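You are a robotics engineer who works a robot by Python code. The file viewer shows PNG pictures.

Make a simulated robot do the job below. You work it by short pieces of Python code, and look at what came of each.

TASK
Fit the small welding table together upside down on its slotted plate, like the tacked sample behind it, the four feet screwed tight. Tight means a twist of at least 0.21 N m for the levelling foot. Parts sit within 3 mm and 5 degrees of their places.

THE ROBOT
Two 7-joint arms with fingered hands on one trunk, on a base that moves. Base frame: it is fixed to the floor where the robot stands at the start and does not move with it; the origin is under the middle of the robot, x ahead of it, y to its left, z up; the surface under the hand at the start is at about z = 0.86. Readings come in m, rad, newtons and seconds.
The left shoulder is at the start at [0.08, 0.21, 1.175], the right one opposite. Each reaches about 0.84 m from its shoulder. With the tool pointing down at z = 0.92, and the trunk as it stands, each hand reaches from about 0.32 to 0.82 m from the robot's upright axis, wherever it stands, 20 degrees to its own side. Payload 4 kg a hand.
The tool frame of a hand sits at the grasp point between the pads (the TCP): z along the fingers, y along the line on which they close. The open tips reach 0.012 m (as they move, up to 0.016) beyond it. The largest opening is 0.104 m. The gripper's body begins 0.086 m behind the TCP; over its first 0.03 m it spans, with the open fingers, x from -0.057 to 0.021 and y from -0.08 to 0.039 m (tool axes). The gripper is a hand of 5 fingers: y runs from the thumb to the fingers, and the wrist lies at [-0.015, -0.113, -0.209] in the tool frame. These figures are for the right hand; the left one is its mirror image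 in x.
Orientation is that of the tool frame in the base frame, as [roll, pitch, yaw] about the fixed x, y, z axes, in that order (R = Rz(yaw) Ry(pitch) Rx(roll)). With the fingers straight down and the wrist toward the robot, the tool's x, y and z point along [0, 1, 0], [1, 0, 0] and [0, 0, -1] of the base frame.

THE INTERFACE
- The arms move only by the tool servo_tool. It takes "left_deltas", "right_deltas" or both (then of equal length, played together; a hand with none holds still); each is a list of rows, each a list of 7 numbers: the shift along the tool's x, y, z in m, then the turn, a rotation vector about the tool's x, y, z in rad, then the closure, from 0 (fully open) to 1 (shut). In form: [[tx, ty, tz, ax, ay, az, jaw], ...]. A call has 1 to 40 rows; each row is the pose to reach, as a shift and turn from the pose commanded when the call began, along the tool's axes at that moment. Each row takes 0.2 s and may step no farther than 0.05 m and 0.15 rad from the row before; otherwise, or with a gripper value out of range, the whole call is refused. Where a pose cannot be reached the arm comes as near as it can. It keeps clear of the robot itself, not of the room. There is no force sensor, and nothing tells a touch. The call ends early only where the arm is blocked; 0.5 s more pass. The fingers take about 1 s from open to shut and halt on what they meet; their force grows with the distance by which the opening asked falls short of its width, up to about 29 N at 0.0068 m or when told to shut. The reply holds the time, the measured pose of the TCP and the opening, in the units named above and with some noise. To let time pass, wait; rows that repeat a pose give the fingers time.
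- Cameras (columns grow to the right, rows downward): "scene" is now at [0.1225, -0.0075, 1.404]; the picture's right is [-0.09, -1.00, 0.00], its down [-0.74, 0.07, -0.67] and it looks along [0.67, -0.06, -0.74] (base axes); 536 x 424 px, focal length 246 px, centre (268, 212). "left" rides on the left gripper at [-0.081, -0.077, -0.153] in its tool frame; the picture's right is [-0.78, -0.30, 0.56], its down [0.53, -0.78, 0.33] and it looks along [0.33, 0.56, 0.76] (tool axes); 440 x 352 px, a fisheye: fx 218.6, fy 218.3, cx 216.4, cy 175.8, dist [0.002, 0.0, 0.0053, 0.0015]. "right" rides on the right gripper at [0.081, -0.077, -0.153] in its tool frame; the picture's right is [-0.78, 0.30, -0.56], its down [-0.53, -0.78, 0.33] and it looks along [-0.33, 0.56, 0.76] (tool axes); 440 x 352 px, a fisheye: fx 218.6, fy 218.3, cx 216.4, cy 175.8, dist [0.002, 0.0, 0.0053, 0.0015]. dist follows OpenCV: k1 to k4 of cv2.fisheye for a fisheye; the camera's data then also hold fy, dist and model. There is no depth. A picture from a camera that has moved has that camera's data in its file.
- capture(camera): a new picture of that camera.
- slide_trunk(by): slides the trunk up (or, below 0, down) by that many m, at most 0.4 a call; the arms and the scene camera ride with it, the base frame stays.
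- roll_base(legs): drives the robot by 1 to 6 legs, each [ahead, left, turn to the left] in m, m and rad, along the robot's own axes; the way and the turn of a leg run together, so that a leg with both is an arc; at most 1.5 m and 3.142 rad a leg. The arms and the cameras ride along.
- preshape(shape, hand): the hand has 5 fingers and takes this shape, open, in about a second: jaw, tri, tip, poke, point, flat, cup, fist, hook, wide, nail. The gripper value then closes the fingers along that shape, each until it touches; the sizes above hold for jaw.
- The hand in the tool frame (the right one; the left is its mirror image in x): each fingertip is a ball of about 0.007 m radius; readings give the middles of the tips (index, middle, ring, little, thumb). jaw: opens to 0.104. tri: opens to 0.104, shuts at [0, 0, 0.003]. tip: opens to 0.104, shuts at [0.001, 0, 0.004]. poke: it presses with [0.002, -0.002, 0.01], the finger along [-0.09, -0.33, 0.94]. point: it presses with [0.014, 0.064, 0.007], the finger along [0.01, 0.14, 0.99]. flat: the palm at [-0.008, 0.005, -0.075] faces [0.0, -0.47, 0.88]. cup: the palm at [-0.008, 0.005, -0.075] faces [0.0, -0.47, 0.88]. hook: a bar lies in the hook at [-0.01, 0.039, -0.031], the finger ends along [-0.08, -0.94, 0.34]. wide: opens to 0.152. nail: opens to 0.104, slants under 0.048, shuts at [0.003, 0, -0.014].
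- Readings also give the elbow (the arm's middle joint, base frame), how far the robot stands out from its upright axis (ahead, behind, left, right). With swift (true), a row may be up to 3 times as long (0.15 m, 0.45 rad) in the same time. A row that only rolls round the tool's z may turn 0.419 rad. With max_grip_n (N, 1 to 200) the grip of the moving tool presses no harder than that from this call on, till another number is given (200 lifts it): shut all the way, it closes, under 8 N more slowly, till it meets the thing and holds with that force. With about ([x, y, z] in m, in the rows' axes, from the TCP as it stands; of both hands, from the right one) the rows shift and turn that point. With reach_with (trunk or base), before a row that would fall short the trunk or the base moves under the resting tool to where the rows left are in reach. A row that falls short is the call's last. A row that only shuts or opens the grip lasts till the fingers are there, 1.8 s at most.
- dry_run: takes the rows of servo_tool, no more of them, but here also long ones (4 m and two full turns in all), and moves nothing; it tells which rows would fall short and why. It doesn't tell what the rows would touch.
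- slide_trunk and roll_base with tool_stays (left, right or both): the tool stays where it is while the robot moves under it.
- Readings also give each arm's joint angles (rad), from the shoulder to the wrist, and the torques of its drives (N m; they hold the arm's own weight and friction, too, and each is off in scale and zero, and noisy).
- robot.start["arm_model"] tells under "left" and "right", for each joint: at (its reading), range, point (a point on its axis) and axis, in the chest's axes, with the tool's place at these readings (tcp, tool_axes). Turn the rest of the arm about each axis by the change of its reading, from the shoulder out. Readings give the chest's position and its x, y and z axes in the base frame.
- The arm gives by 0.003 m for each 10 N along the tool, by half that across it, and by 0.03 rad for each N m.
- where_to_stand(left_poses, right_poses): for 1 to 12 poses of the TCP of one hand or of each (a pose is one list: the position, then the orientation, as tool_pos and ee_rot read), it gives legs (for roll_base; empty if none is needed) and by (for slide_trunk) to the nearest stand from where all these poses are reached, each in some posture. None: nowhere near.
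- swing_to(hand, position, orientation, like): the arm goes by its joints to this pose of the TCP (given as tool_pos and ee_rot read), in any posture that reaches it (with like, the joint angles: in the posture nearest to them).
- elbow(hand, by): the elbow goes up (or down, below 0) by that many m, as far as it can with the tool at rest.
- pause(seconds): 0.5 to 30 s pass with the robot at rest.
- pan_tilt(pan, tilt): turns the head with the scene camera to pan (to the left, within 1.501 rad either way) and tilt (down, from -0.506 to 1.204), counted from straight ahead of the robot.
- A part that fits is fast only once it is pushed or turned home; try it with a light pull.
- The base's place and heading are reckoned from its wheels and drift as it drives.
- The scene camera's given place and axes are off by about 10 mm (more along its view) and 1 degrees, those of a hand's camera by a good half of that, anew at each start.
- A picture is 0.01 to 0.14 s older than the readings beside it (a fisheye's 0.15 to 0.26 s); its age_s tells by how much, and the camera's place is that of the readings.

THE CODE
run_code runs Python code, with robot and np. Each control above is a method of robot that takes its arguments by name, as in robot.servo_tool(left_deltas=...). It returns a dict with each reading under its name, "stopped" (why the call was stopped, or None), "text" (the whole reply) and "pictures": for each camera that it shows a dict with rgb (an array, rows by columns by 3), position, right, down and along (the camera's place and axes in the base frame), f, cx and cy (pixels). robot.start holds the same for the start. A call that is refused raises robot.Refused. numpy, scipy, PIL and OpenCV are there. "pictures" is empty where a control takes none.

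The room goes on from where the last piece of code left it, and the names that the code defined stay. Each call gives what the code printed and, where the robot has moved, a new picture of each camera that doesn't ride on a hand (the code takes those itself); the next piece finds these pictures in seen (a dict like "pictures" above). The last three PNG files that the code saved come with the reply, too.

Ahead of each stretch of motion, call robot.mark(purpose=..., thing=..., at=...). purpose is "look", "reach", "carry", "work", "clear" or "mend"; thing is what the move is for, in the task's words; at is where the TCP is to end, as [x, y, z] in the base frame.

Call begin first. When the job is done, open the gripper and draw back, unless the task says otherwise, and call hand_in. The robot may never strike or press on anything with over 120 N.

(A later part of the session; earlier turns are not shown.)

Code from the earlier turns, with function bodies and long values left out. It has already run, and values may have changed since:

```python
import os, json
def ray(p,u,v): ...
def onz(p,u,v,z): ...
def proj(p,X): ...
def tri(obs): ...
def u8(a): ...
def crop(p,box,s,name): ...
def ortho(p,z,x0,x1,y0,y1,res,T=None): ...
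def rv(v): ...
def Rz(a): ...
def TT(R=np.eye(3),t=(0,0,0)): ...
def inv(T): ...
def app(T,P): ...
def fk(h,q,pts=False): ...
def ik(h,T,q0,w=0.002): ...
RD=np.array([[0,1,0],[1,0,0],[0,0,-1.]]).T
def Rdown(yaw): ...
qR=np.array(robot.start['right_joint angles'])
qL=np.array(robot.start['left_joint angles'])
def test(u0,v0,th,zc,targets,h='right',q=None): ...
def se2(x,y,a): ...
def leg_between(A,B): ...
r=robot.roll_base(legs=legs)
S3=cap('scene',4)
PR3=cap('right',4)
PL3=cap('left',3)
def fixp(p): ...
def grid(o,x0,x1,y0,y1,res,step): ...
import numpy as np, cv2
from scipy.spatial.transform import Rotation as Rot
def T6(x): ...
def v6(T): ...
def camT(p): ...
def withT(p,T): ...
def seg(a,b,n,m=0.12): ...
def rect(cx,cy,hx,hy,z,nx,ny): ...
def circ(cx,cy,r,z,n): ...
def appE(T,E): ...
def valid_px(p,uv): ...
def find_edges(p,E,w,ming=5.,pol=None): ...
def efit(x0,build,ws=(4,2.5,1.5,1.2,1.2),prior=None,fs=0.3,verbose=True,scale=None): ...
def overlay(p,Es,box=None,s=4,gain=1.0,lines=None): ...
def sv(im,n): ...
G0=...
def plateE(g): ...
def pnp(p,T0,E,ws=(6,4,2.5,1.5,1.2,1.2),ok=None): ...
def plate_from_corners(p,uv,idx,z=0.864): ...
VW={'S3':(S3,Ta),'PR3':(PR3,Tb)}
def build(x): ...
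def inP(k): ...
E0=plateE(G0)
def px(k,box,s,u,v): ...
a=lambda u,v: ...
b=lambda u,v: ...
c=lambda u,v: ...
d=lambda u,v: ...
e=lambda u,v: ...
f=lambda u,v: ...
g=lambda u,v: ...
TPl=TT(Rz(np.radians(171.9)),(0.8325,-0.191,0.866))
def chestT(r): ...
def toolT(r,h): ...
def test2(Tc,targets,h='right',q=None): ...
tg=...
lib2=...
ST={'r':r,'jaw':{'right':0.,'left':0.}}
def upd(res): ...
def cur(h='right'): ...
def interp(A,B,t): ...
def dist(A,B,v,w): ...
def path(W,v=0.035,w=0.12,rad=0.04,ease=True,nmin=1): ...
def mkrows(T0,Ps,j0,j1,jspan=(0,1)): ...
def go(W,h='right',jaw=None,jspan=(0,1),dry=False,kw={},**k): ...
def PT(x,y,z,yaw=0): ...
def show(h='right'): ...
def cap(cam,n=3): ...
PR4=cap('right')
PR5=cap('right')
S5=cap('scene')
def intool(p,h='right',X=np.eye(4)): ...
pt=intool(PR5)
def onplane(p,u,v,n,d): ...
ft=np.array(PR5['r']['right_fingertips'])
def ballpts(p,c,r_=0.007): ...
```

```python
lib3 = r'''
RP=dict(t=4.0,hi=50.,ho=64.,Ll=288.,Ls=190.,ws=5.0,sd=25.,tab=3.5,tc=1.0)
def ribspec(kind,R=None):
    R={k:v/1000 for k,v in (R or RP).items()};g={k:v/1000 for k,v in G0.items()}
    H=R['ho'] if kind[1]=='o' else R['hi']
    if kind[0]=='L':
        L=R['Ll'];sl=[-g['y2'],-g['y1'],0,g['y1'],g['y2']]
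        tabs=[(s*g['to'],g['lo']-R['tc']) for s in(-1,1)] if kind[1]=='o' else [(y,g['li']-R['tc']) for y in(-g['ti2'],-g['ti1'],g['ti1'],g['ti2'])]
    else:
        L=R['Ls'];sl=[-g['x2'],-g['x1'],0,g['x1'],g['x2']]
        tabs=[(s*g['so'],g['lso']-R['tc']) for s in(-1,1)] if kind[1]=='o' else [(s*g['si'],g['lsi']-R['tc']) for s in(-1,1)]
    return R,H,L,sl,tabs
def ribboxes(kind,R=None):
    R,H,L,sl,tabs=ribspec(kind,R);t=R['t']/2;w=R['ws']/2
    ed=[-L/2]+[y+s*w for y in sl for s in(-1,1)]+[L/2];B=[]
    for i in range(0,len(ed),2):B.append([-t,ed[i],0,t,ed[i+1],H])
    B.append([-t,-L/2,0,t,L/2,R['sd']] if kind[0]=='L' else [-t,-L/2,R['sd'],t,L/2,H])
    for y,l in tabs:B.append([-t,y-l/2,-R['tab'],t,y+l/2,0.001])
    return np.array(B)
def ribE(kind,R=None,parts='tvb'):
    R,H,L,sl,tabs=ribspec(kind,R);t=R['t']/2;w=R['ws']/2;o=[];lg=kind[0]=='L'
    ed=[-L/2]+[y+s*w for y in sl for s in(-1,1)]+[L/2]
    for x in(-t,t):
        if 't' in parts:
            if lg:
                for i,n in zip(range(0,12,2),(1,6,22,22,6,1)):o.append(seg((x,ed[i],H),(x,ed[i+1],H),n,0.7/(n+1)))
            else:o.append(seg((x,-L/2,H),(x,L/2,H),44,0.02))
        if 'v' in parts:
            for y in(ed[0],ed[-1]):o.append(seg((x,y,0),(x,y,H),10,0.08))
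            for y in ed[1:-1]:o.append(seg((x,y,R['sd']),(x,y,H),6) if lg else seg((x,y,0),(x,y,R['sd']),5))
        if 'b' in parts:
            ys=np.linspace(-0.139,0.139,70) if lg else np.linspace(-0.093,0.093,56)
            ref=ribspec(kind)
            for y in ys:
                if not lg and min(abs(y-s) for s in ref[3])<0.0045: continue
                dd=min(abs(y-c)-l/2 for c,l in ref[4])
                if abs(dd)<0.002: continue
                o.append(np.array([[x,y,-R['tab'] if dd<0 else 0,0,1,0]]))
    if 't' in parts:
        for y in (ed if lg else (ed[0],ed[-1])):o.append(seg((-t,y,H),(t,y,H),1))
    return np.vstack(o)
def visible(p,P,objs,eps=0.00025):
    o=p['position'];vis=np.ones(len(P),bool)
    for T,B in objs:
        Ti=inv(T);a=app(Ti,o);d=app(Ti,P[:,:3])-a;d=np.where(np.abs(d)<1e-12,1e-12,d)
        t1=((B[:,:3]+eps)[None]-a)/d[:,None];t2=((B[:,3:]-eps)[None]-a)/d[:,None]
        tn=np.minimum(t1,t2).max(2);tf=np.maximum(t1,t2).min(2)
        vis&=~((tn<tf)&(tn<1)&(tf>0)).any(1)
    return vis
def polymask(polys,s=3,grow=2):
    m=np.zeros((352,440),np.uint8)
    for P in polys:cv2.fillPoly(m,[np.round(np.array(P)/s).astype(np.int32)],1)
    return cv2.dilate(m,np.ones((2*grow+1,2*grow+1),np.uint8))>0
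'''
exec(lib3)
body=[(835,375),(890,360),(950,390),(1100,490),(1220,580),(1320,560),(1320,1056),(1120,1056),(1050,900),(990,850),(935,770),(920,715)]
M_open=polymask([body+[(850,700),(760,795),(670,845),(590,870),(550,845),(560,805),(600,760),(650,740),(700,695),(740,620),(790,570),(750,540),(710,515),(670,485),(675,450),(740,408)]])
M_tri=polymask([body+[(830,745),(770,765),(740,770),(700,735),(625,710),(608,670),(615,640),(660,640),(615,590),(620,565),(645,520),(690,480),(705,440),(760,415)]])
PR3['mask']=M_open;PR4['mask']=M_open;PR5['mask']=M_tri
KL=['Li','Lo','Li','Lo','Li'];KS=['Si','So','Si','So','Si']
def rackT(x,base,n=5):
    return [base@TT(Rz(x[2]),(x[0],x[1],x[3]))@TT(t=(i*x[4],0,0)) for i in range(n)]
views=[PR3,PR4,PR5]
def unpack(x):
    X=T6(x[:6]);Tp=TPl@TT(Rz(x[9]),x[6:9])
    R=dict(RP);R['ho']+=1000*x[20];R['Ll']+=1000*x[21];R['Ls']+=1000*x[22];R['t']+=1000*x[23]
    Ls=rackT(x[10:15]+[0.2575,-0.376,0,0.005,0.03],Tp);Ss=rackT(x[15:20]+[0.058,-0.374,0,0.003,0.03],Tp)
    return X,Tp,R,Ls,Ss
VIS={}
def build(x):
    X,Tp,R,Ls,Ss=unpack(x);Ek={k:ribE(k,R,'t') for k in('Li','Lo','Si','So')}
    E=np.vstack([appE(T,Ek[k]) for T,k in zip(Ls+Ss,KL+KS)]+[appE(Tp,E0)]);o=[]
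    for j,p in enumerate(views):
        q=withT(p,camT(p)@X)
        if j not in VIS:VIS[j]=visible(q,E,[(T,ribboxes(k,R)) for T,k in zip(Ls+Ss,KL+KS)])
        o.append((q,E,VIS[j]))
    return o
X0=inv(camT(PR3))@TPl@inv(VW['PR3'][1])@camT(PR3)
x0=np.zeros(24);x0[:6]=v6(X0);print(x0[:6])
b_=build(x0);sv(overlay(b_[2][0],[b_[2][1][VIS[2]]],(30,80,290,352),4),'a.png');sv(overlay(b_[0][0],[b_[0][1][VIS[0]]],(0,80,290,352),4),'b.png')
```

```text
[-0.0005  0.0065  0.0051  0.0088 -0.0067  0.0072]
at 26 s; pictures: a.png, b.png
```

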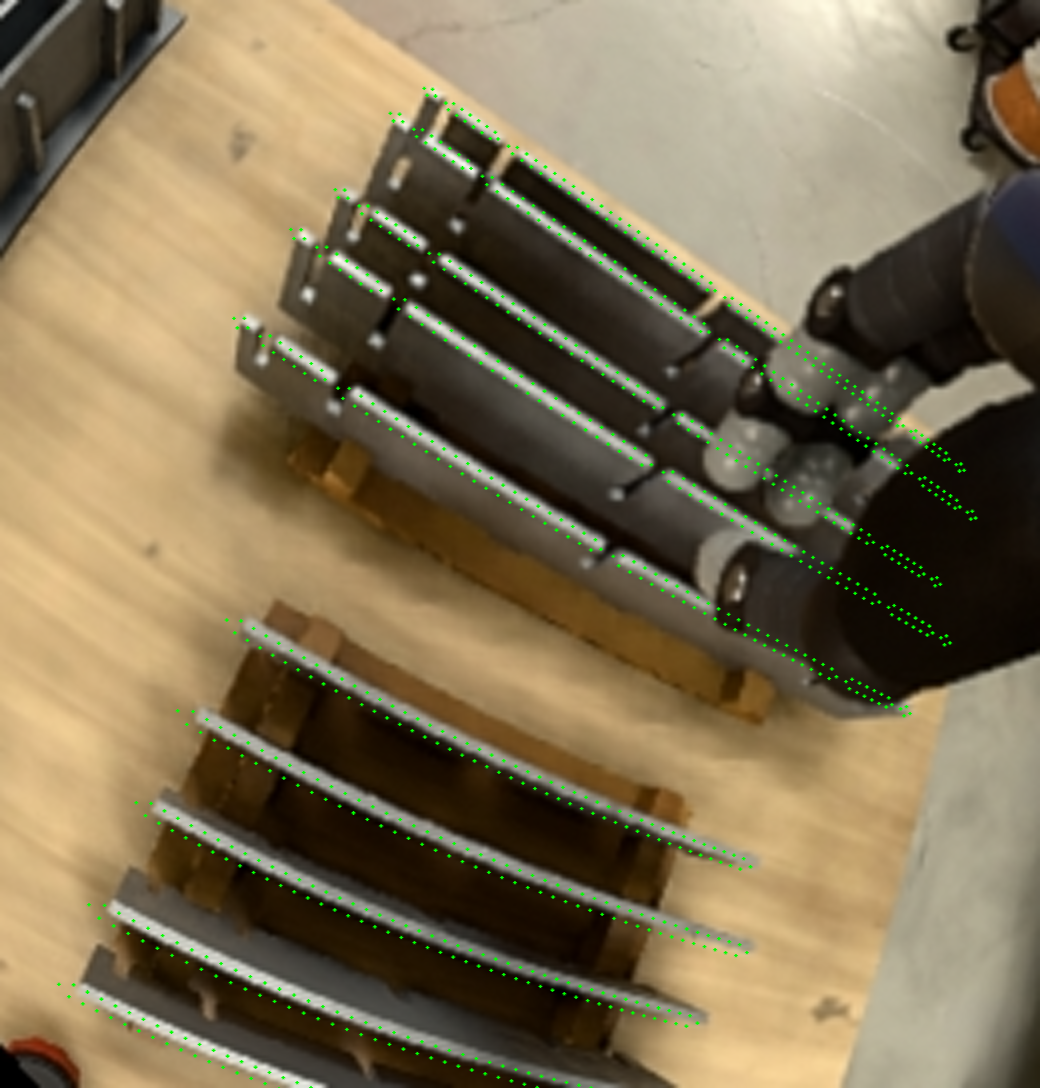

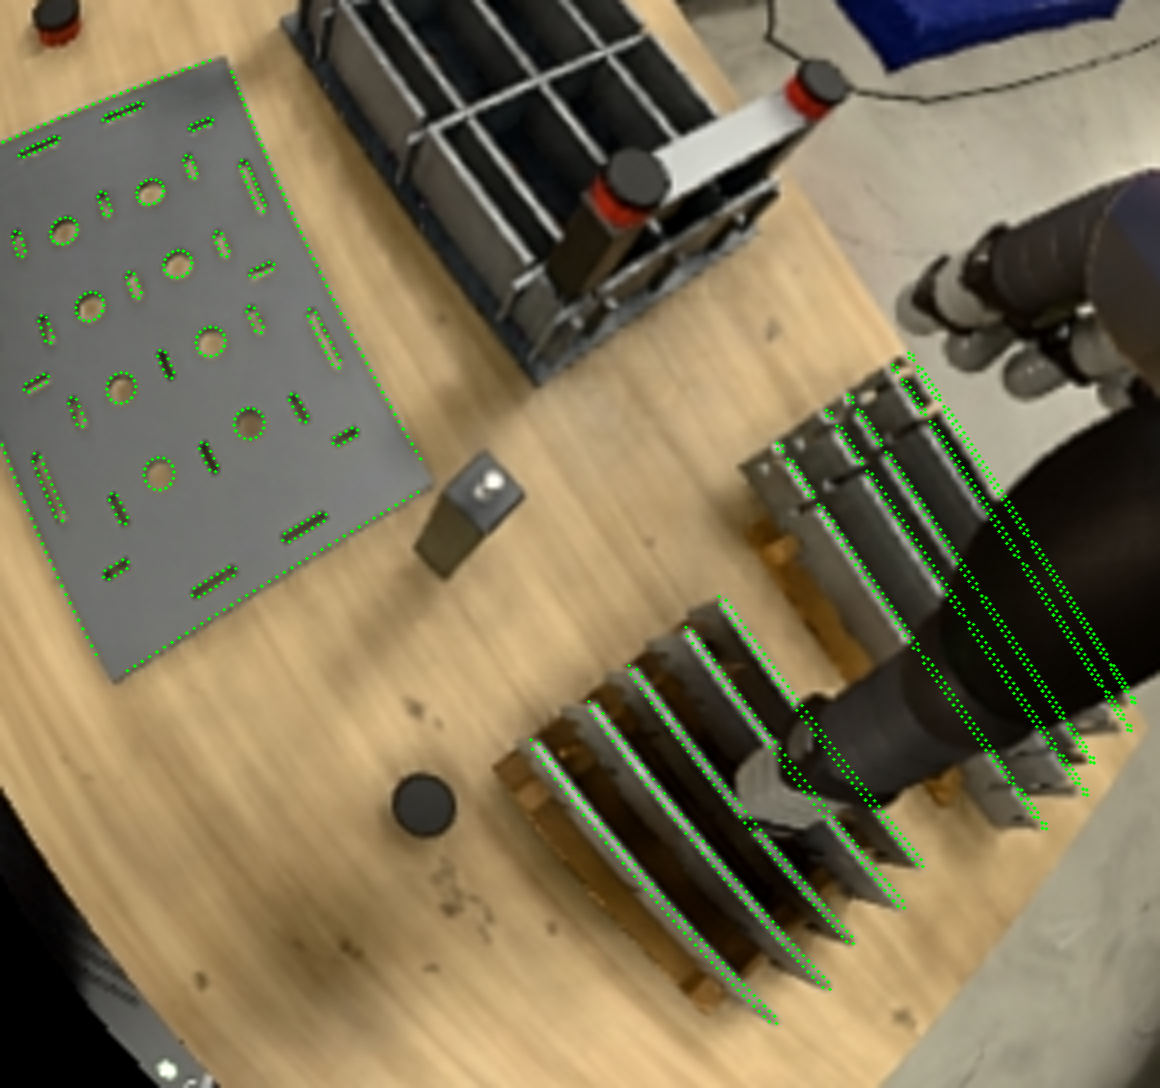

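```python
lib4 = r'''
def appE(T,E): return np.hstack([app(T,E[:,:3]),E[:,3:6]@T[:3,:3].T,E[:,6:]])
def addpol(E,s=0): return np.hstack([E[:,:6],np.broadcast_to(np.asarray(s,float).reshape(-1,1),(len(E),1))])
_ribE0=ribE
def ribE(kind,R=None,parts='tvb'):
    E=_ribE0(kind,R,parts);H=ribspec(kind,R)[1]
    top=(np.abs(E[:,2]-H)<1e-9)&(np.abs(E[:,4])>0.9)
    return addpol(E,np.where(top,-np.sign(E[:,0]),0))
def find_edges(p,E,w,ming=5.):
    uv=proj(p,E[:,:3]);t=proj(p,E[:,:3]+E[:,3:6]*1e-4)-uv;t/=np.maximum(np.linalg.norm(t,axis=1,keepdims=True),1e-12)
    n=np.stack([-t[:,1],t[:,0]],1);ds=0.25;s=np.arange(-w-0.75,w+0.751,ds)
    img=np.asarray(p['rgb'],np.float32);prof=0
    for k in(-0.8,0,0.8):
        q=(uv[:,None]+n[:,None]*s[None,:,None]+t[:,None]*k).astype(np.float32)
        prof=prof+cv2.remap(img,q[...,0],q[...,1],cv2.INTER_CUBIC)/3
    g=(prof[:,4:]-prof[:,:-4]);s2=s[2:-2]
    G=np.sqrt((g**2).mean(2))
    if E.shape[1]>6:
        pol=E[:,6:7];G=np.where(pol==0,G,np.maximum(0,pol*g[...,2]))
    loc=(G[:,1:-1]>=G[:,:-2])&(G[:,1:-1]>G[:,2:])
    sc=np.where(loc,np.sqrt(G[:,1:-1])*np.exp(-0.5*(s2[1:-1]/(0.7*w))**2),0)
    i=sc.argmax(1)+1;r=np.arange(len(E));a,b,c=G[r,i-1],G[r,i],G[r,i+1]
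    off=s2[i]+ds*0.5*(a-c)/np.minimum(a-2*b+c,-1e-6)
    ok=(sc.max(1)>0)&(b>ming)&valid_px(p,uv)&(((E[:,:3]-p['position'])@p['along'])>0.01)
    return uv+n*off[:,None],n,ok,b
'''
exec(lib4)
E0=addpol(plateE(G0))
sig=np.r_[[0.005]*3,[0.01]*3,[0.01]*4,[0.01,0.01,0.02,0.005,0.0005]*2,0.003,0.003,0.003,0.001]
VIS={};x,sd=efit(x0,build,ws=(5,4,3,2,1.5,1.2,1.2),prior=lambda x:0.5*x/sig)
print(x*1000);print(sd*1000)
b_=build(x);sv(overlay(b_[2][0],[b_[2][1][VIS[2]]],(70,90,260,352),5),'a.png')
xcal=x
```

```text
fit: ['1205/1742 0.25', '1212/1742 0.25', '699/1742 0.18']
[ 0.9509  6.0656  0.6774  7.236   6.2403  9.9338  4.4927 -2.943   3.3038 -6.6338  0.8296 -0.2365 -0.4563 -1.6433  0.1354 -0.2383 -2.0794 -1.2169  1.4719
 -0.0439 -1.9557  0.8126 -1.1379  0.4947]
[1.8053 1.1094 2.2095 2.0866 1.4768 2.7745 2.0623 0.6107 2.6888 3.5716 0.3016 0.2247 0.8078 0.4878 0.0509 0.1908 0.268  0.6355 0.4207 0.0366 0.0777 0.49
 0.411  0.0313]
at 26 s; pictures: a.png
```

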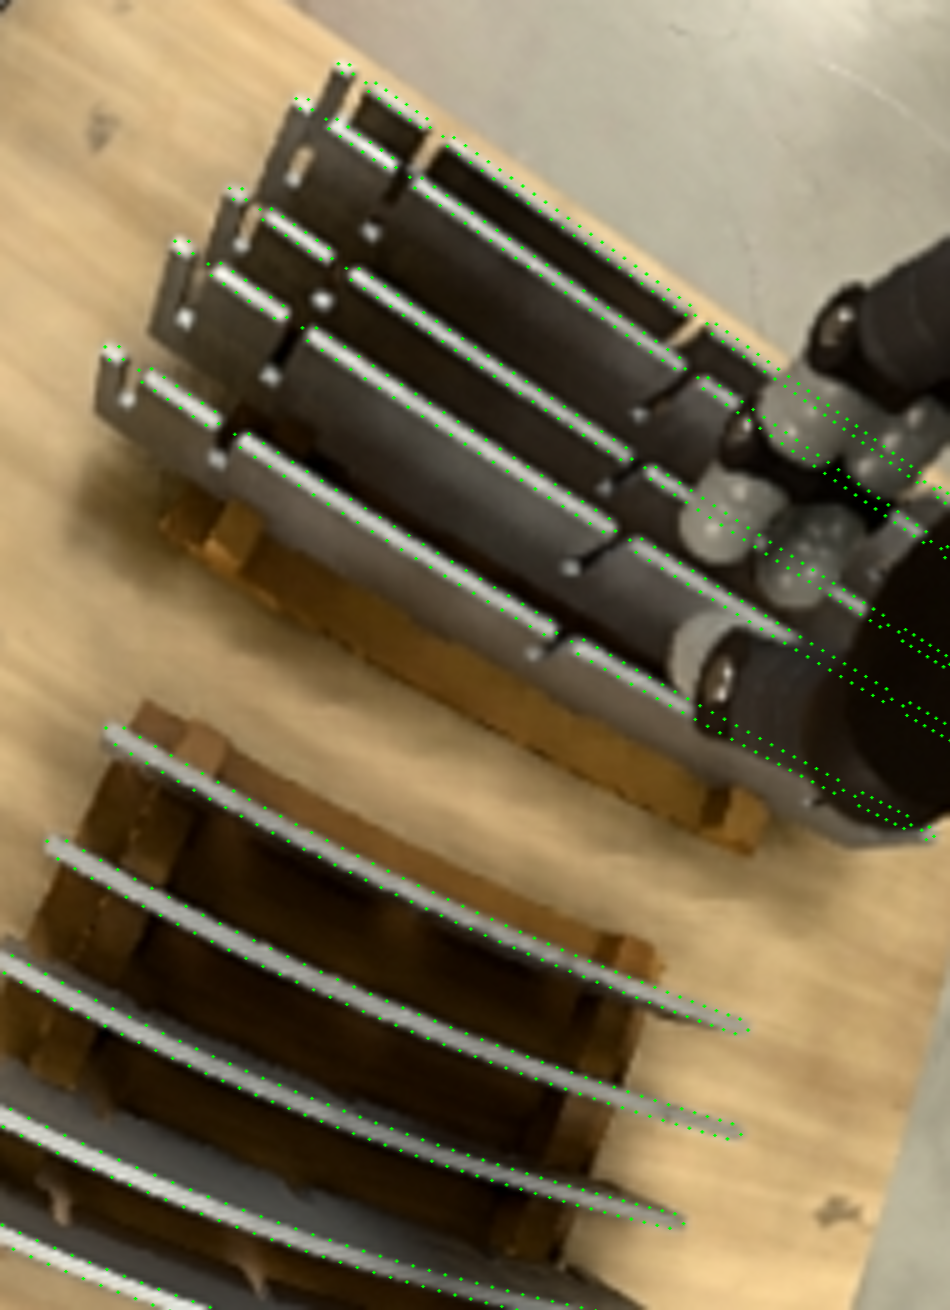

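```python
X,Tp,R_,Ls,Ss=unpack(xcal)
Tg=Ls[1]@TT(Rdown(0),(0,0,0.062))
print(app(inv(TPl),Tg[:3,3]))
go(Tg@TT(t=(0,0,-0.028)),jaw=0.78);show()
PR6=cap('right');S6=cap('scene');PR6['mask']=M_tri
views=[PR3,PR4,PR5,PR6]
VIS={};x,sd=efit(xcal,build,ws=(3,2,1.5,1.2,1.2),prior=lambda x:0.5*x/sig)
print(x*1000);print(sd*1000)
b_=build(x);X=T6(x[:6]);pt=intool(PR6,X=X);ft=np.array(PR6['r']['right_fingertips']);print(ft)
Tt=cur()
sv(overlay(b_[3][0],[b_[3][1][VIS[3]]]+[app(Tt,ballpts(pt,c)) for c in ft[[0,1,4]]],(30,70,300,300),5,gain=1.3),'a.png')
print(v6(inv(cur())@camT(PR6)))
```

```text
[ 0.2905 -0.3811  0.0687]
right P: [ 291.1 -380.8   95.2] rpy [ 0.06 -0.15 -0.39] open 21.7 q [ 0.97  0.98 -0.98  1.16  0.52 -1.18  0.44] tau [ 0.9 13.   1.4  5.7 -0.5  0.9  0.2] elbow [-0.09 -0.53  0.23] t 27.8
fit: ['1207/1742 0.30', '1209/1742 0.26', '704/1742 0.27', '495/1742 0.31']
[  1.343    0.616    6.037   -3.0852   8.7721  11.5383  10.7128  -1.5185  -1.2333 -14.9647   3.6592  -0.8275   2.5163  -2.2581   0.2285   0.5857  -3.435
  -0.0246   0.4854   0.3456  -1.7065   4.0362   0.6543   0.4437]
[1.6848 1.0139 2.0292 1.1062 0.9272 1.828  1.4246 0.2764 2.6342 2.2321 0.2186 0.2075 0.6422 0.3454 0.0296 0.188  0.2499 0.6025 0.284  0.0194 0.0622 0.4874
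 0.4364 0.0265]
[[ 0.0071  0.0181  0.0031]
 [-0.0078  0.0191  0.0039]
 [-0.025  -0.0068 -0.0553]
 [-0.0367 -0.0081 -0.0613]
 [-0.0005 -0.0184  0.0026]]
[ 0.0807 -0.078  -0.1536 -0.6737  0.6716  2.5065]
at 28 s; pictures: scene, a.png
```

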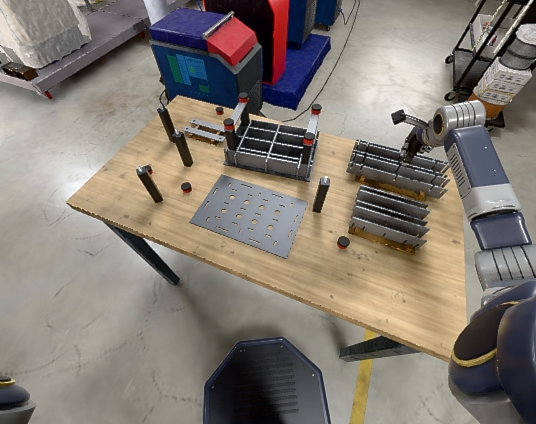

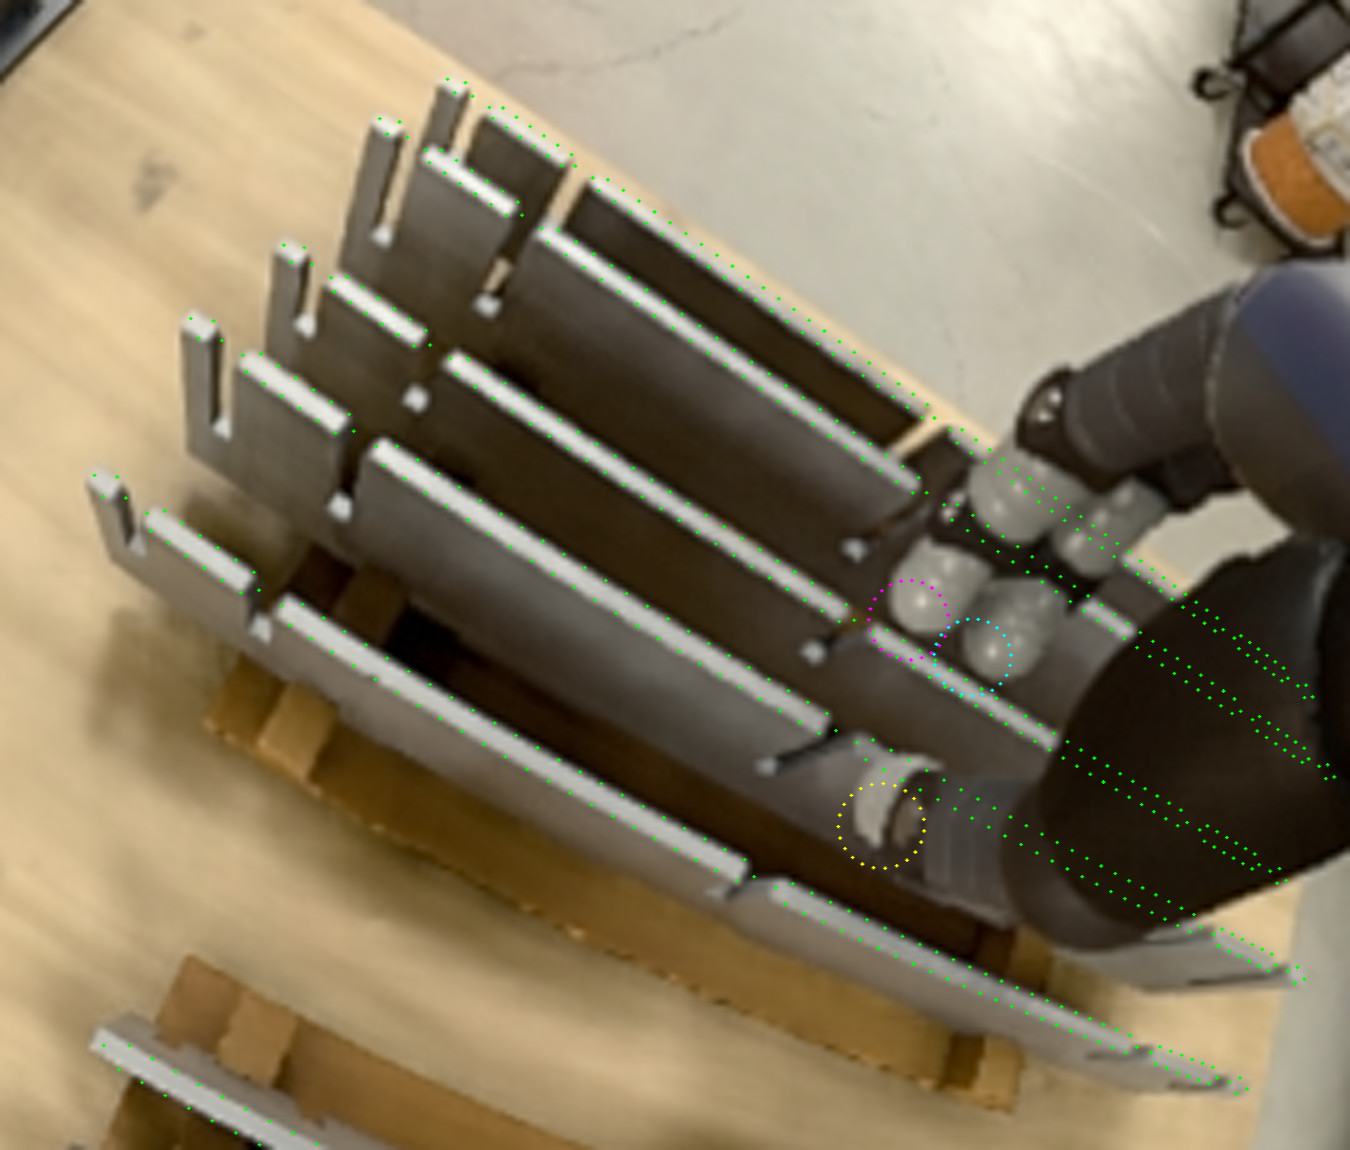

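```python
r0=ST['r'];upd(robot.pause(seconds=0.5));r1=ST['r']
PR7=cap('right');PR7['mask']=M_tri
for k in('right_tool_pos','right_ee_rot','right_joint angles','right_joint torques','chest position','chest axes','right_fingertips'):print(k,r0[k],r1[k])
print(v6(inv(camT(PR6))@camT(PR7))*1000, v6(inv(cur())@camT(PR7)))
a_=PR6['rgb'].mean(2).astype(np.float32);b2=PR7['rgb'].mean(2).astype(np.float32)
for bx in[(40,90,168,218),(250,20,378,148)]:print(cv2.phaseCorrelate(a_[bx[1]:bx[3],bx[0]:bx[2]].copy(),b2[bx[1]:bx[3],bx[0]:bx[2]].copy(),cv2.createHanningWindow((128,128),cv2.CV_32F)))
print(os.listdir('pics')[:20],len(os.listdir('pics')))
```

```text
right_tool_pos [0.598, 0.227, 0.9612] [0.5982, 0.227, 0.9612]
right_ee_rot [3.139, -0.001, -1.719] [3.137, -0.001, -1.719]
right_joint angles [0.972, 0.981, -0.984, 1.159, 0.517, -1.176, 0.445] [0.974, 0.979, -0.984, 1.161, 0.515, -1.175, 0.447]
right_joint torques [0.88, 13.04, 1.45, 5.66, -0.54, 0.93, 0.16] [0.55, 13.08, 1.55, 5.53, -0.45, 0.83, 0.09]
chest position [1.324, -0.0097, 1.275] [1.3241, -0.0097, 1.275]
chest axes [[-0.9398, -0.3418, -0.0024], [0.3418, -0.9398, -0.0002], [-0.0022, -0.001, 1.0]] [[-0.9398, -0.3419, -0.0024], [0.3419, -0.9398, -0.0002], [-0.0022, -0.001, 1.0]]
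right_fingertips [[0.0071, 0.0181, 0.0031], [-0.0078, 0.0191, 0.0039], [-0.025, -0.0068, -0.0553], [-0.0367, -0.0081, -0.0613], [-0.0005, -0.0184, 0.0026]] [[0.0071, 0.0181, 0.0031], [-0.0078, 0.0191, 0.0039], [-0.025, -0.0068, -0.0553], [-0.0367, -0.0081, -0.0613], [-0.0005, -0.0184, 0.0026]]
[-0.1899  0.246  -0.1159  0.6016  1.1071  0.4616] [ 0.0807 -0.0779 -0.1537 -0.6741  0.6703  2.5067]
((-0.10175915300639815, 0.15758914274716318), 1.0503013679990545)
((-0.450992512325314, 0.3558261494053738), 0.9523428971879184)
['001_scene.png', '078_right.png', '032_left.json', '014_right.json', '015_right.json', '065_scene.json', '057_scene.png', '002_left.png', '043_right.json', '071_scene.png', '012_right.png', '074_scene.png', '063_scene.png', '009_scene.png', '023_scene.png', '011_right.json', '048_left.png', '034_right.png', '062_right.png', '000_scene.png'] 142
at 28 s; pictures: scene
```

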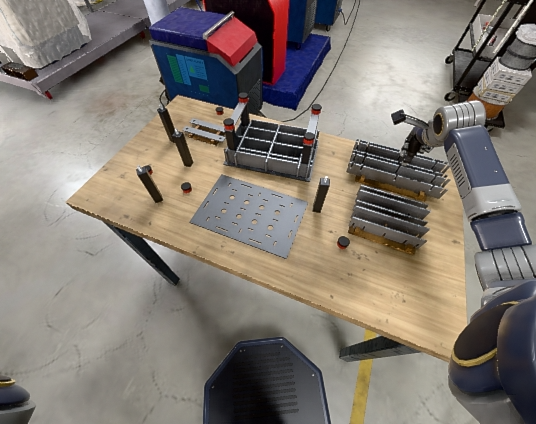

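```python
views=[PR3,PR4,PR5,PR7];xb=x.copy()
def build2(x):
    X,Tp,R,Ls,Ss=unpack(x[:24]);Ek={k:ribE(k,R,'t') for k in('Li','Lo','Si','So')}
    Ls=[T@TT(rv([0,0,x[48+3*i+2]]),(x[48+3*i],x[48+3*i+1],0)) for i,T in enumerate(Ls)];Ss=[T@TT(rv([0,0,x[63+3*i+2]]),(x[63+3*i],x[63+3*i+1],0)) for i,T in enumerate(Ss)]
    E=np.vstack([appE(T,Ek[k]) for T,k in zip(Ls+Ss,KL+KS)]+[appE(Tp,E0)]);o=[]
    for j,p in enumerate(views):
        q=withT(p,camT(p)@X@T6(x[24+6*j:30+6*j]))
        if j not in VIS:VIS[j]=visible(q,E,[(T,ribboxes(k,R)) for T,k in zip(Ls+Ss,KL+KS)])
        o.append((q,E,VIS[j]))
    return o
sig2=np.r_[sig,np.tile([0.002]*3+[0.004]*3,4),np.tile([0.0003,0.0005,0.001],10)]
VIS={};x2,sd2=efit(np.r_[xb,np.zeros(54)],build2,ws=(2,1.5,1.2),prior=lambda x:0.3*x/sig2)
print(x2[:24]*1000);print(x2[24:48].reshape(4,6)*1000);print(x2[48:].reshape(10,3).T*1000)
M0=inv(toolT(PR7['r'],'right'))@camT(PR7)
for p in views:print('tool-derived minus given',1000*v6(inv(camT(p))@toolT(p['r'],'right')@M0))
b_=build2(x2);print('PR3->PR4 fitted',1000*v6(inv(camT(b_[0][0]))@camT(b_[1][0])),'given',1000*v6(inv(camT(PR3))@camT(PR4)),'tool',1000*v6(inv(toolT(PR3['r'],'right')@M0)@toolT(PR4['r'],'right')@M0))
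print(open('pics/078_right.json').read())
```

```text
fit: ['1217/1742 0.21', '1213/1742 0.20', '698/1742 0.14', '503/1742 0.18']
[  6.5591   1.0714   6.0368   0.9674   4.0237  15.945   12.1004  -2.8943   6.6588 -14.7728   5.741   -1.8032  -1.2613 -10.7055   0.4494   1.784   -4.2957
  -1.4131  -8.4109   0.4835  -1.5072   5.773    2.4289   0.405 ]
[[ 2.3708  1.6527 -1.9703  0.2867 -1.3737  1.6803]
 [ 1.8871  0.2883 -1.5788 -0.5248 -1.6493  0.6563]
 [-2.8454 -0.6302  1.9738  0.5498  4.0431  0.1138]
 [-0.3728 -1.0354  2.6045 -0.2134 -0.2707  0.1157]]
[[-0.0484 -0.0602  0.1676 -0.0075 -0.0391  0.0461 -0.0102 -0.0413  0.0022  0.0045]
 [-0.442  -0.3791  0.1733  0.0336  0.6075 -0.5685  0.0997  0.0274  0.1666  0.2634]
 [-0.4264  0.1086  0.1556 -0.1631  0.02   -0.1211 -0.2445 -0.2705 -0.0027  0.4272]]
tool-derived minus given [ 1.5858  1.4305  0.0442 -2.1192 -0.9814 -1.5766]
tool-derived minus given [ 0.2587  1.807  -1.1512 -1.0774 -0.4165 -2.1075]
tool-derived minus given [-0.2206  0.1032 -0.3894  0.4001  2.2682 -0.1417]
tool-derived minus given [-0. -0.  0.  0. -0.  0.]
PR3->PR4 fitted [-0.492  -0.7291  0.6286 -0.296   0.2215  0.177 ] given [-0.0176  0.626   0.2405  0.5108  0.5043  1.1995] tool [-1.35    1.0033 -0.9507  1.5518  1.0697  0.6692]
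{"position": [0.664, 0.1357, 1.1146], "right": [-0.176, 0.8114, 0.5575], "down": [0.8462, 0.4141, -0.3355], "along": [-0.5031, 0.4126, -0.7594], "f": 218.6, "cx": 216.4, "cy": 175.8, "fy": 218.3, "dist": [0.002, 0.0, 0.0053, 0.0015], "model": "fisheye", "age_s": 0.178}
at 28 s; pictures: none, as the robot has not moved
```

```python
M0=np.eye(4);vs=np.array([v6(inv(toolT(p['r'],'right'))@camT(p)) for p in(PR3,PR4,PR5,PR6,PR7)]);M0=T6(vs.mean(0));M0[:3,3]=[0.081,-0.077,-0.1534];print(v6(M0))
tipobs=[(np.array(PR7['r']['right_fingertips'])[:2],[(214.6,188.0),(229.2,198.6)]),(np.array(PR5['r']['right_fingertips'])[:2],[(213.2,194.9),(228.4,203.8)])]
def tipres(X):
    q=withT(PR7,M0@X);return np.concatenate([(proj(q,a)-np.array(b)).ravel() for a,b in tipobs])
print(tipres(np.eye(4)))
sig2[14]=sig2[19]=0.0002
VIS={};x2,sd2=efit(x2,build2,ws=(1.5,1.2),prior=lambda x:np.r_[0.3*x/sig2,0.3*tipres(T6(x[:6]))/1.0])
print(x2[:24]*1000);print(x2[24:48].reshape(4,6)*1000);print(tipres(T6(x2[:6])))
X,Tp,R_,Ls,Ss=unpack(x2[:24]);b_=build2(x2);q=b_[3][0]
Ttool=camT(q)@inv(M0@X);print('rib2 in tool',v6(inv(Ttool)@Ls[1]@TT(Rdown(0),(0,0,R_['ho']/1000))))
def faceview(q,T,xf,y0,y1,z0,z1,res):
    F=T@np.array([[0,0,1,xf],[0,1,0,0],[1,0,0,0],[0,0,0,1.]])
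    return grid(ortho(q,0,z0,z1,y0,y1,res,T=F),z0,z1,y0,y1,res,0.01)
sv(np.vstack([faceview(q,Ls[i],-0.002,-0.06,0.16,-0.015,0.075,0.00016) for i in(0,1)]),'a.png')
```

```text
[ 0.081  -0.077  -0.1534 -0.6735  0.6716  2.5071]
[ 0.0602  7.3084 -2.246   4.0329 -0.2783  2.8663 -2.2821  3.1451]
fit: ['1216/1742 0.21', '1214/1742 0.20', '699/1742 0.15', '504/1742 0.18']
[ -0.9552   5.2706  10.7552   1.8784   2.4648  13.8195   8.167   -2.0027  -2.5075 -12.0422   5.6615  -1.7262  -1.2814 -10.4329   0.3448   1.8783  -4.1026
  -1.39    -7.9337   0.3788  -1.5477   5.7445   2.241    0.3979]
[[ 2.3243  1.1219 -1.7757  0.7046 -1.0714  1.6718]
 [ 1.8339 -0.208  -1.3915 -0.051  -1.338   0.6555]
 [-2.3779 -0.184   1.9249  0.7218  4.407   0.0022]
 [-0.0049 -0.7052  2.3694 -0.5861  0.1277 -0.3139]]
[ 0.744   2.705  -0.7831 -0.1509  0.3437 -1.5925 -0.7877 -0.8036]
rib2 in tool [-0.0015  0.0053  0.0394  0.0033  0.0002  0.0065]
at 28 s; pictures: a.png
```

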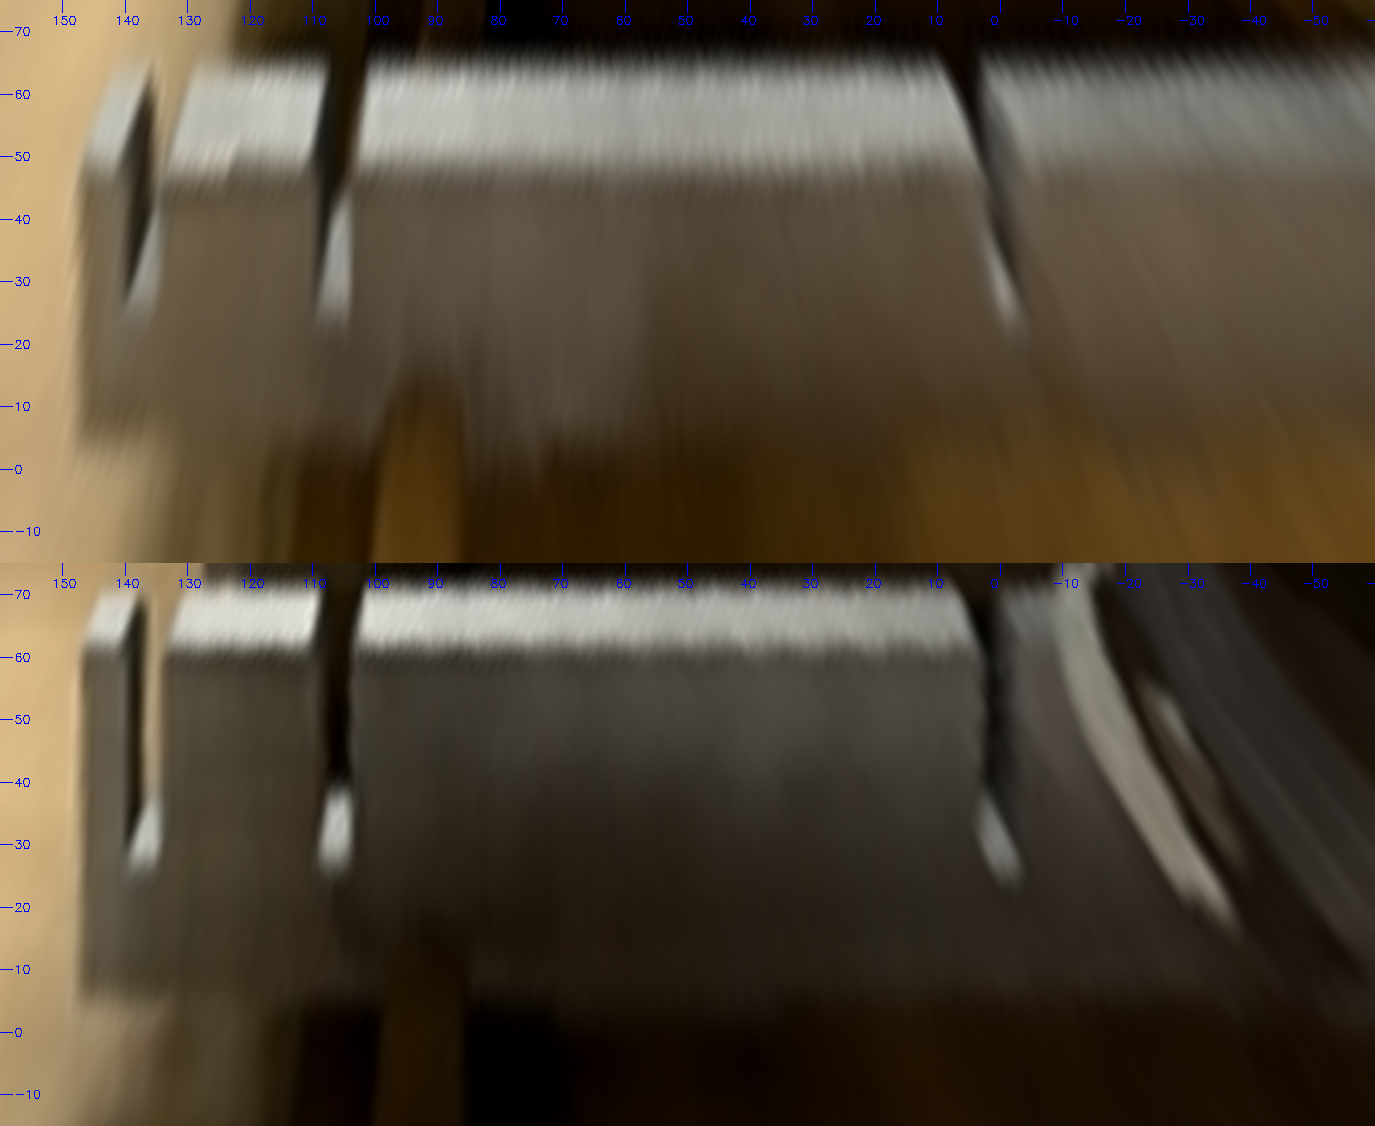

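```python
def rel(d,h='right',**k): return go(cur(h)@T6(np.array(d,float)),h,**k)
def grip(j,h='right',**kw):
    res=upd(robot.servo_tool(**{h+'_deltas':[[0,0,0,0,0,0,j]]},**kw));ST['jaw'][h]=j;return res
robot.mark(purpose='reach',thing='first tall long rib',at=list((cur()@TT(t=(0,0.004,0.045)))[:3,3]))
T1=cur()@T6([-0.0005,0.0043,0.015,0.002,0,0.006]);T2=T1@TT(t=(0,0,0.030))
go([T1,T2],v=0.02);show()
PRa=cap('right',2)
grip(1.0);show();print(ST['r']['right_fingertips'])
PRb=cap('right')
sv(np.hstack([overlay(p,[],(120,120,300,290),4,gain=1.3) for p in(PRa,PRb)]),'a.png')
```

```text
off target (tool axes) [ 0.0001 -0.0002 -0.0037 -0.006  -0.001   0.003 ]
right P: [ 295.1 -381.2   53.9] rpy [ 0.   -0.49 -0.91] open 21.9 q [ 0.96  0.93 -1.02  1.08  0.48 -1.06  0.46] tau [ 0.6 10.7  0.7  4.2 -0.3  0.5  0.1] elbow [-0.09 -0.52  0.22] t 29.6
right P: [ 293.6 -381.4   51. ] rpy [ 0.11  0.21 -0.85] open 0.1 q [ 0.96  0.93 -1.02  1.07  0.49 -1.06  0.46] tau [ 0.8 13.3  1.8  5.6 -0.5  1.   0.1] elbow [-0.09 -0.52  0.22] t 30.9
[[0.0082, 0.0035, 0.0032], [-0.0088, 0.0046, 0.0027], [-0.0244, -0.006, -0.0559], [-0.0368, -0.0073, -0.0622], [0.0004, -0.0032, 0.0022]]
at 31 s; pictures: scene, a.png
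```

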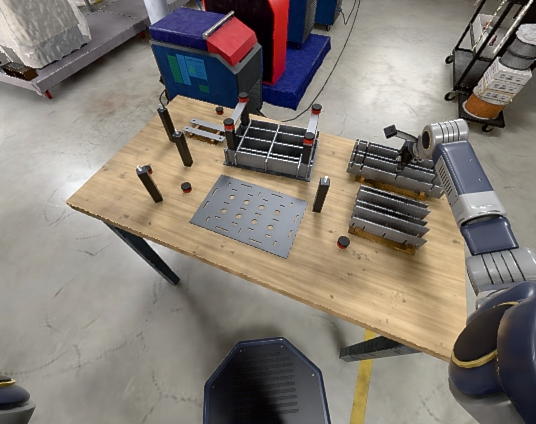

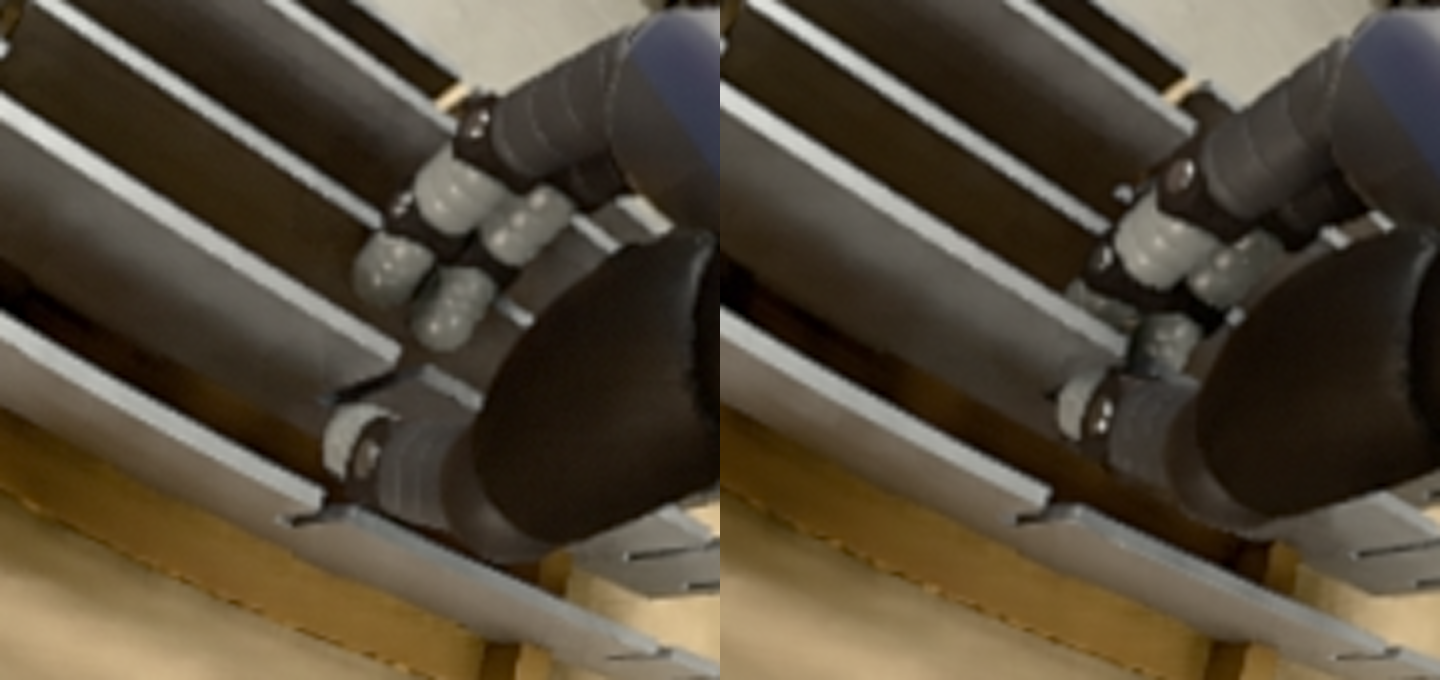

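```python
Xc=T6(x2[:6]);ims=[]
RP.update(hi=45.,ho=57.,Ll=291.,Ls=190.,ws=5.5,sd=22.5)
for p in(PRa,PRb):
    p['mask']=M_tri;q=withT(p,camT(p)@Xc@T6(x2[42:48]))
    Rr=dict(RP);Ls_=[T@TT(t=(0,0,0.005)) for T in Ls]
    E=np.vstack([appE(T,ribE(k,None,'t')) for T,k in zip(Ls_,KL)]);vis=visible(q,E,[(T,ribboxes(k)) for T,k in zip(Ls_,KL)])
    xx,_=efit(np.zeros(6),lambda x:[(withT(q,camT(q)@T6(x)),E,vis)],ws=(4,3,2,1.5,1.2),prior=lambda x:x*np.r_[[30]*3,[30]*3])
    q=withT(q,camT(q)@T6(xx));Tt=camT(q)@inv(M0@Xc);print(xx*1000,'rib2 top in tool',1000*v6(inv(Tt)@Ls_[1]@TT(Rdown(0),(0,0,0.057))))
    ft=np.array(p['r']['right_fingertips'])
    ims.append(overlay(q,[E[vis]]+[app(Tt,ballpts(withT(q,M0@Xc),c)) for c in ft[[0,1,4]]],(180,160,260,250),9,gain=1.5))
sv(np.hstack(ims),'a.png')
```

```text
fit: ['305/640 0.19']
[0.2878 1.6415 2.124  5.9726 2.5776 2.044 ] rib2 top in tool [-0.5097  1.2267 -4.1596 14.6419  1.2727 -1.758 ]
fit: ['349/640 0.24']
[-3.905   5.0998  3.596  22.7033 13.5529 10.643 ] rib2 top in tool [-1.7367  0.3049 -9.7187 25.2096 -2.6533 -1.1939]
at 31 s; pictures: a.png
```

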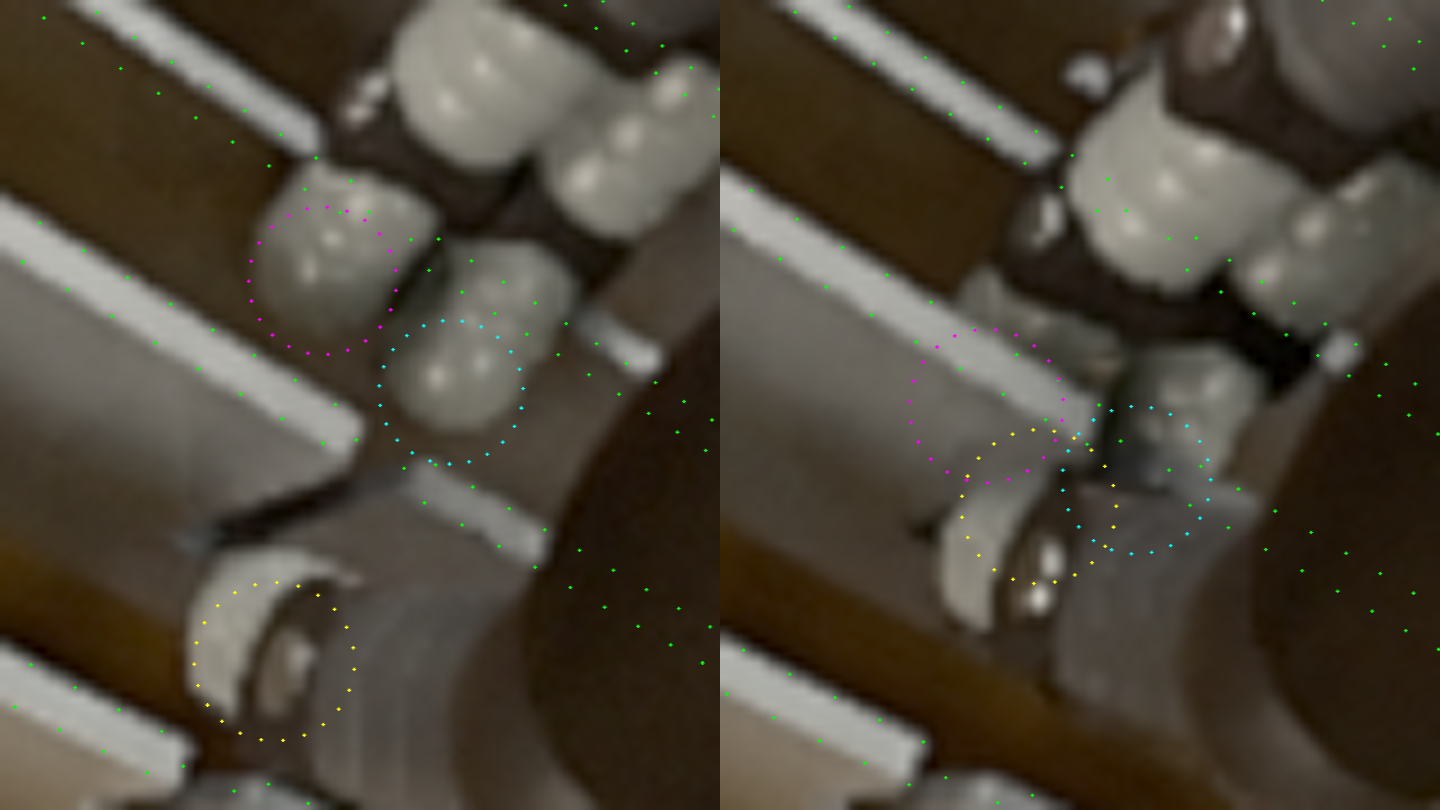

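```python
robot.mark(purpose='carry',thing='first tall long rib',at=list(PT(-0.085,0,0.046)[:3,3]))
T0=cur();go([T0@TT(t=(0,0,-0.085))],v=0.018);show();print(ST['r']['right_fingertips'])
PRc=cap('right');Sc=cap('scene')
sv(overlay(PRc,[],(20,50,320,320),4.5,gain=1.3),'a.png');sv(overlay(Sc,[],(330,90,470,210),8,gain=1.2),'b.png')
```

```text
right P: [ 295.1 -382.   136.7] rpy [ 0.11  0.21 -0.85] open 0.1 q [ 0.96  1.06 -0.96  1.18  0.56 -1.26  0.45] tau [ 0.7 16.7  2.8  5.6 -0.6  1.4  0. ] elbow [-0.07 -0.53  0.25] t 32.7
[[0.0087, 0.0047, 0.0027], [-0.0098, 0.0037, 0.0027], [-0.0252, -0.0048, -0.0664], [-0.0382, -0.0054, -0.0714], [0.0006, -0.0023, 0.0025]]
at 33 s; pictures: scene, a.png, b.png
```

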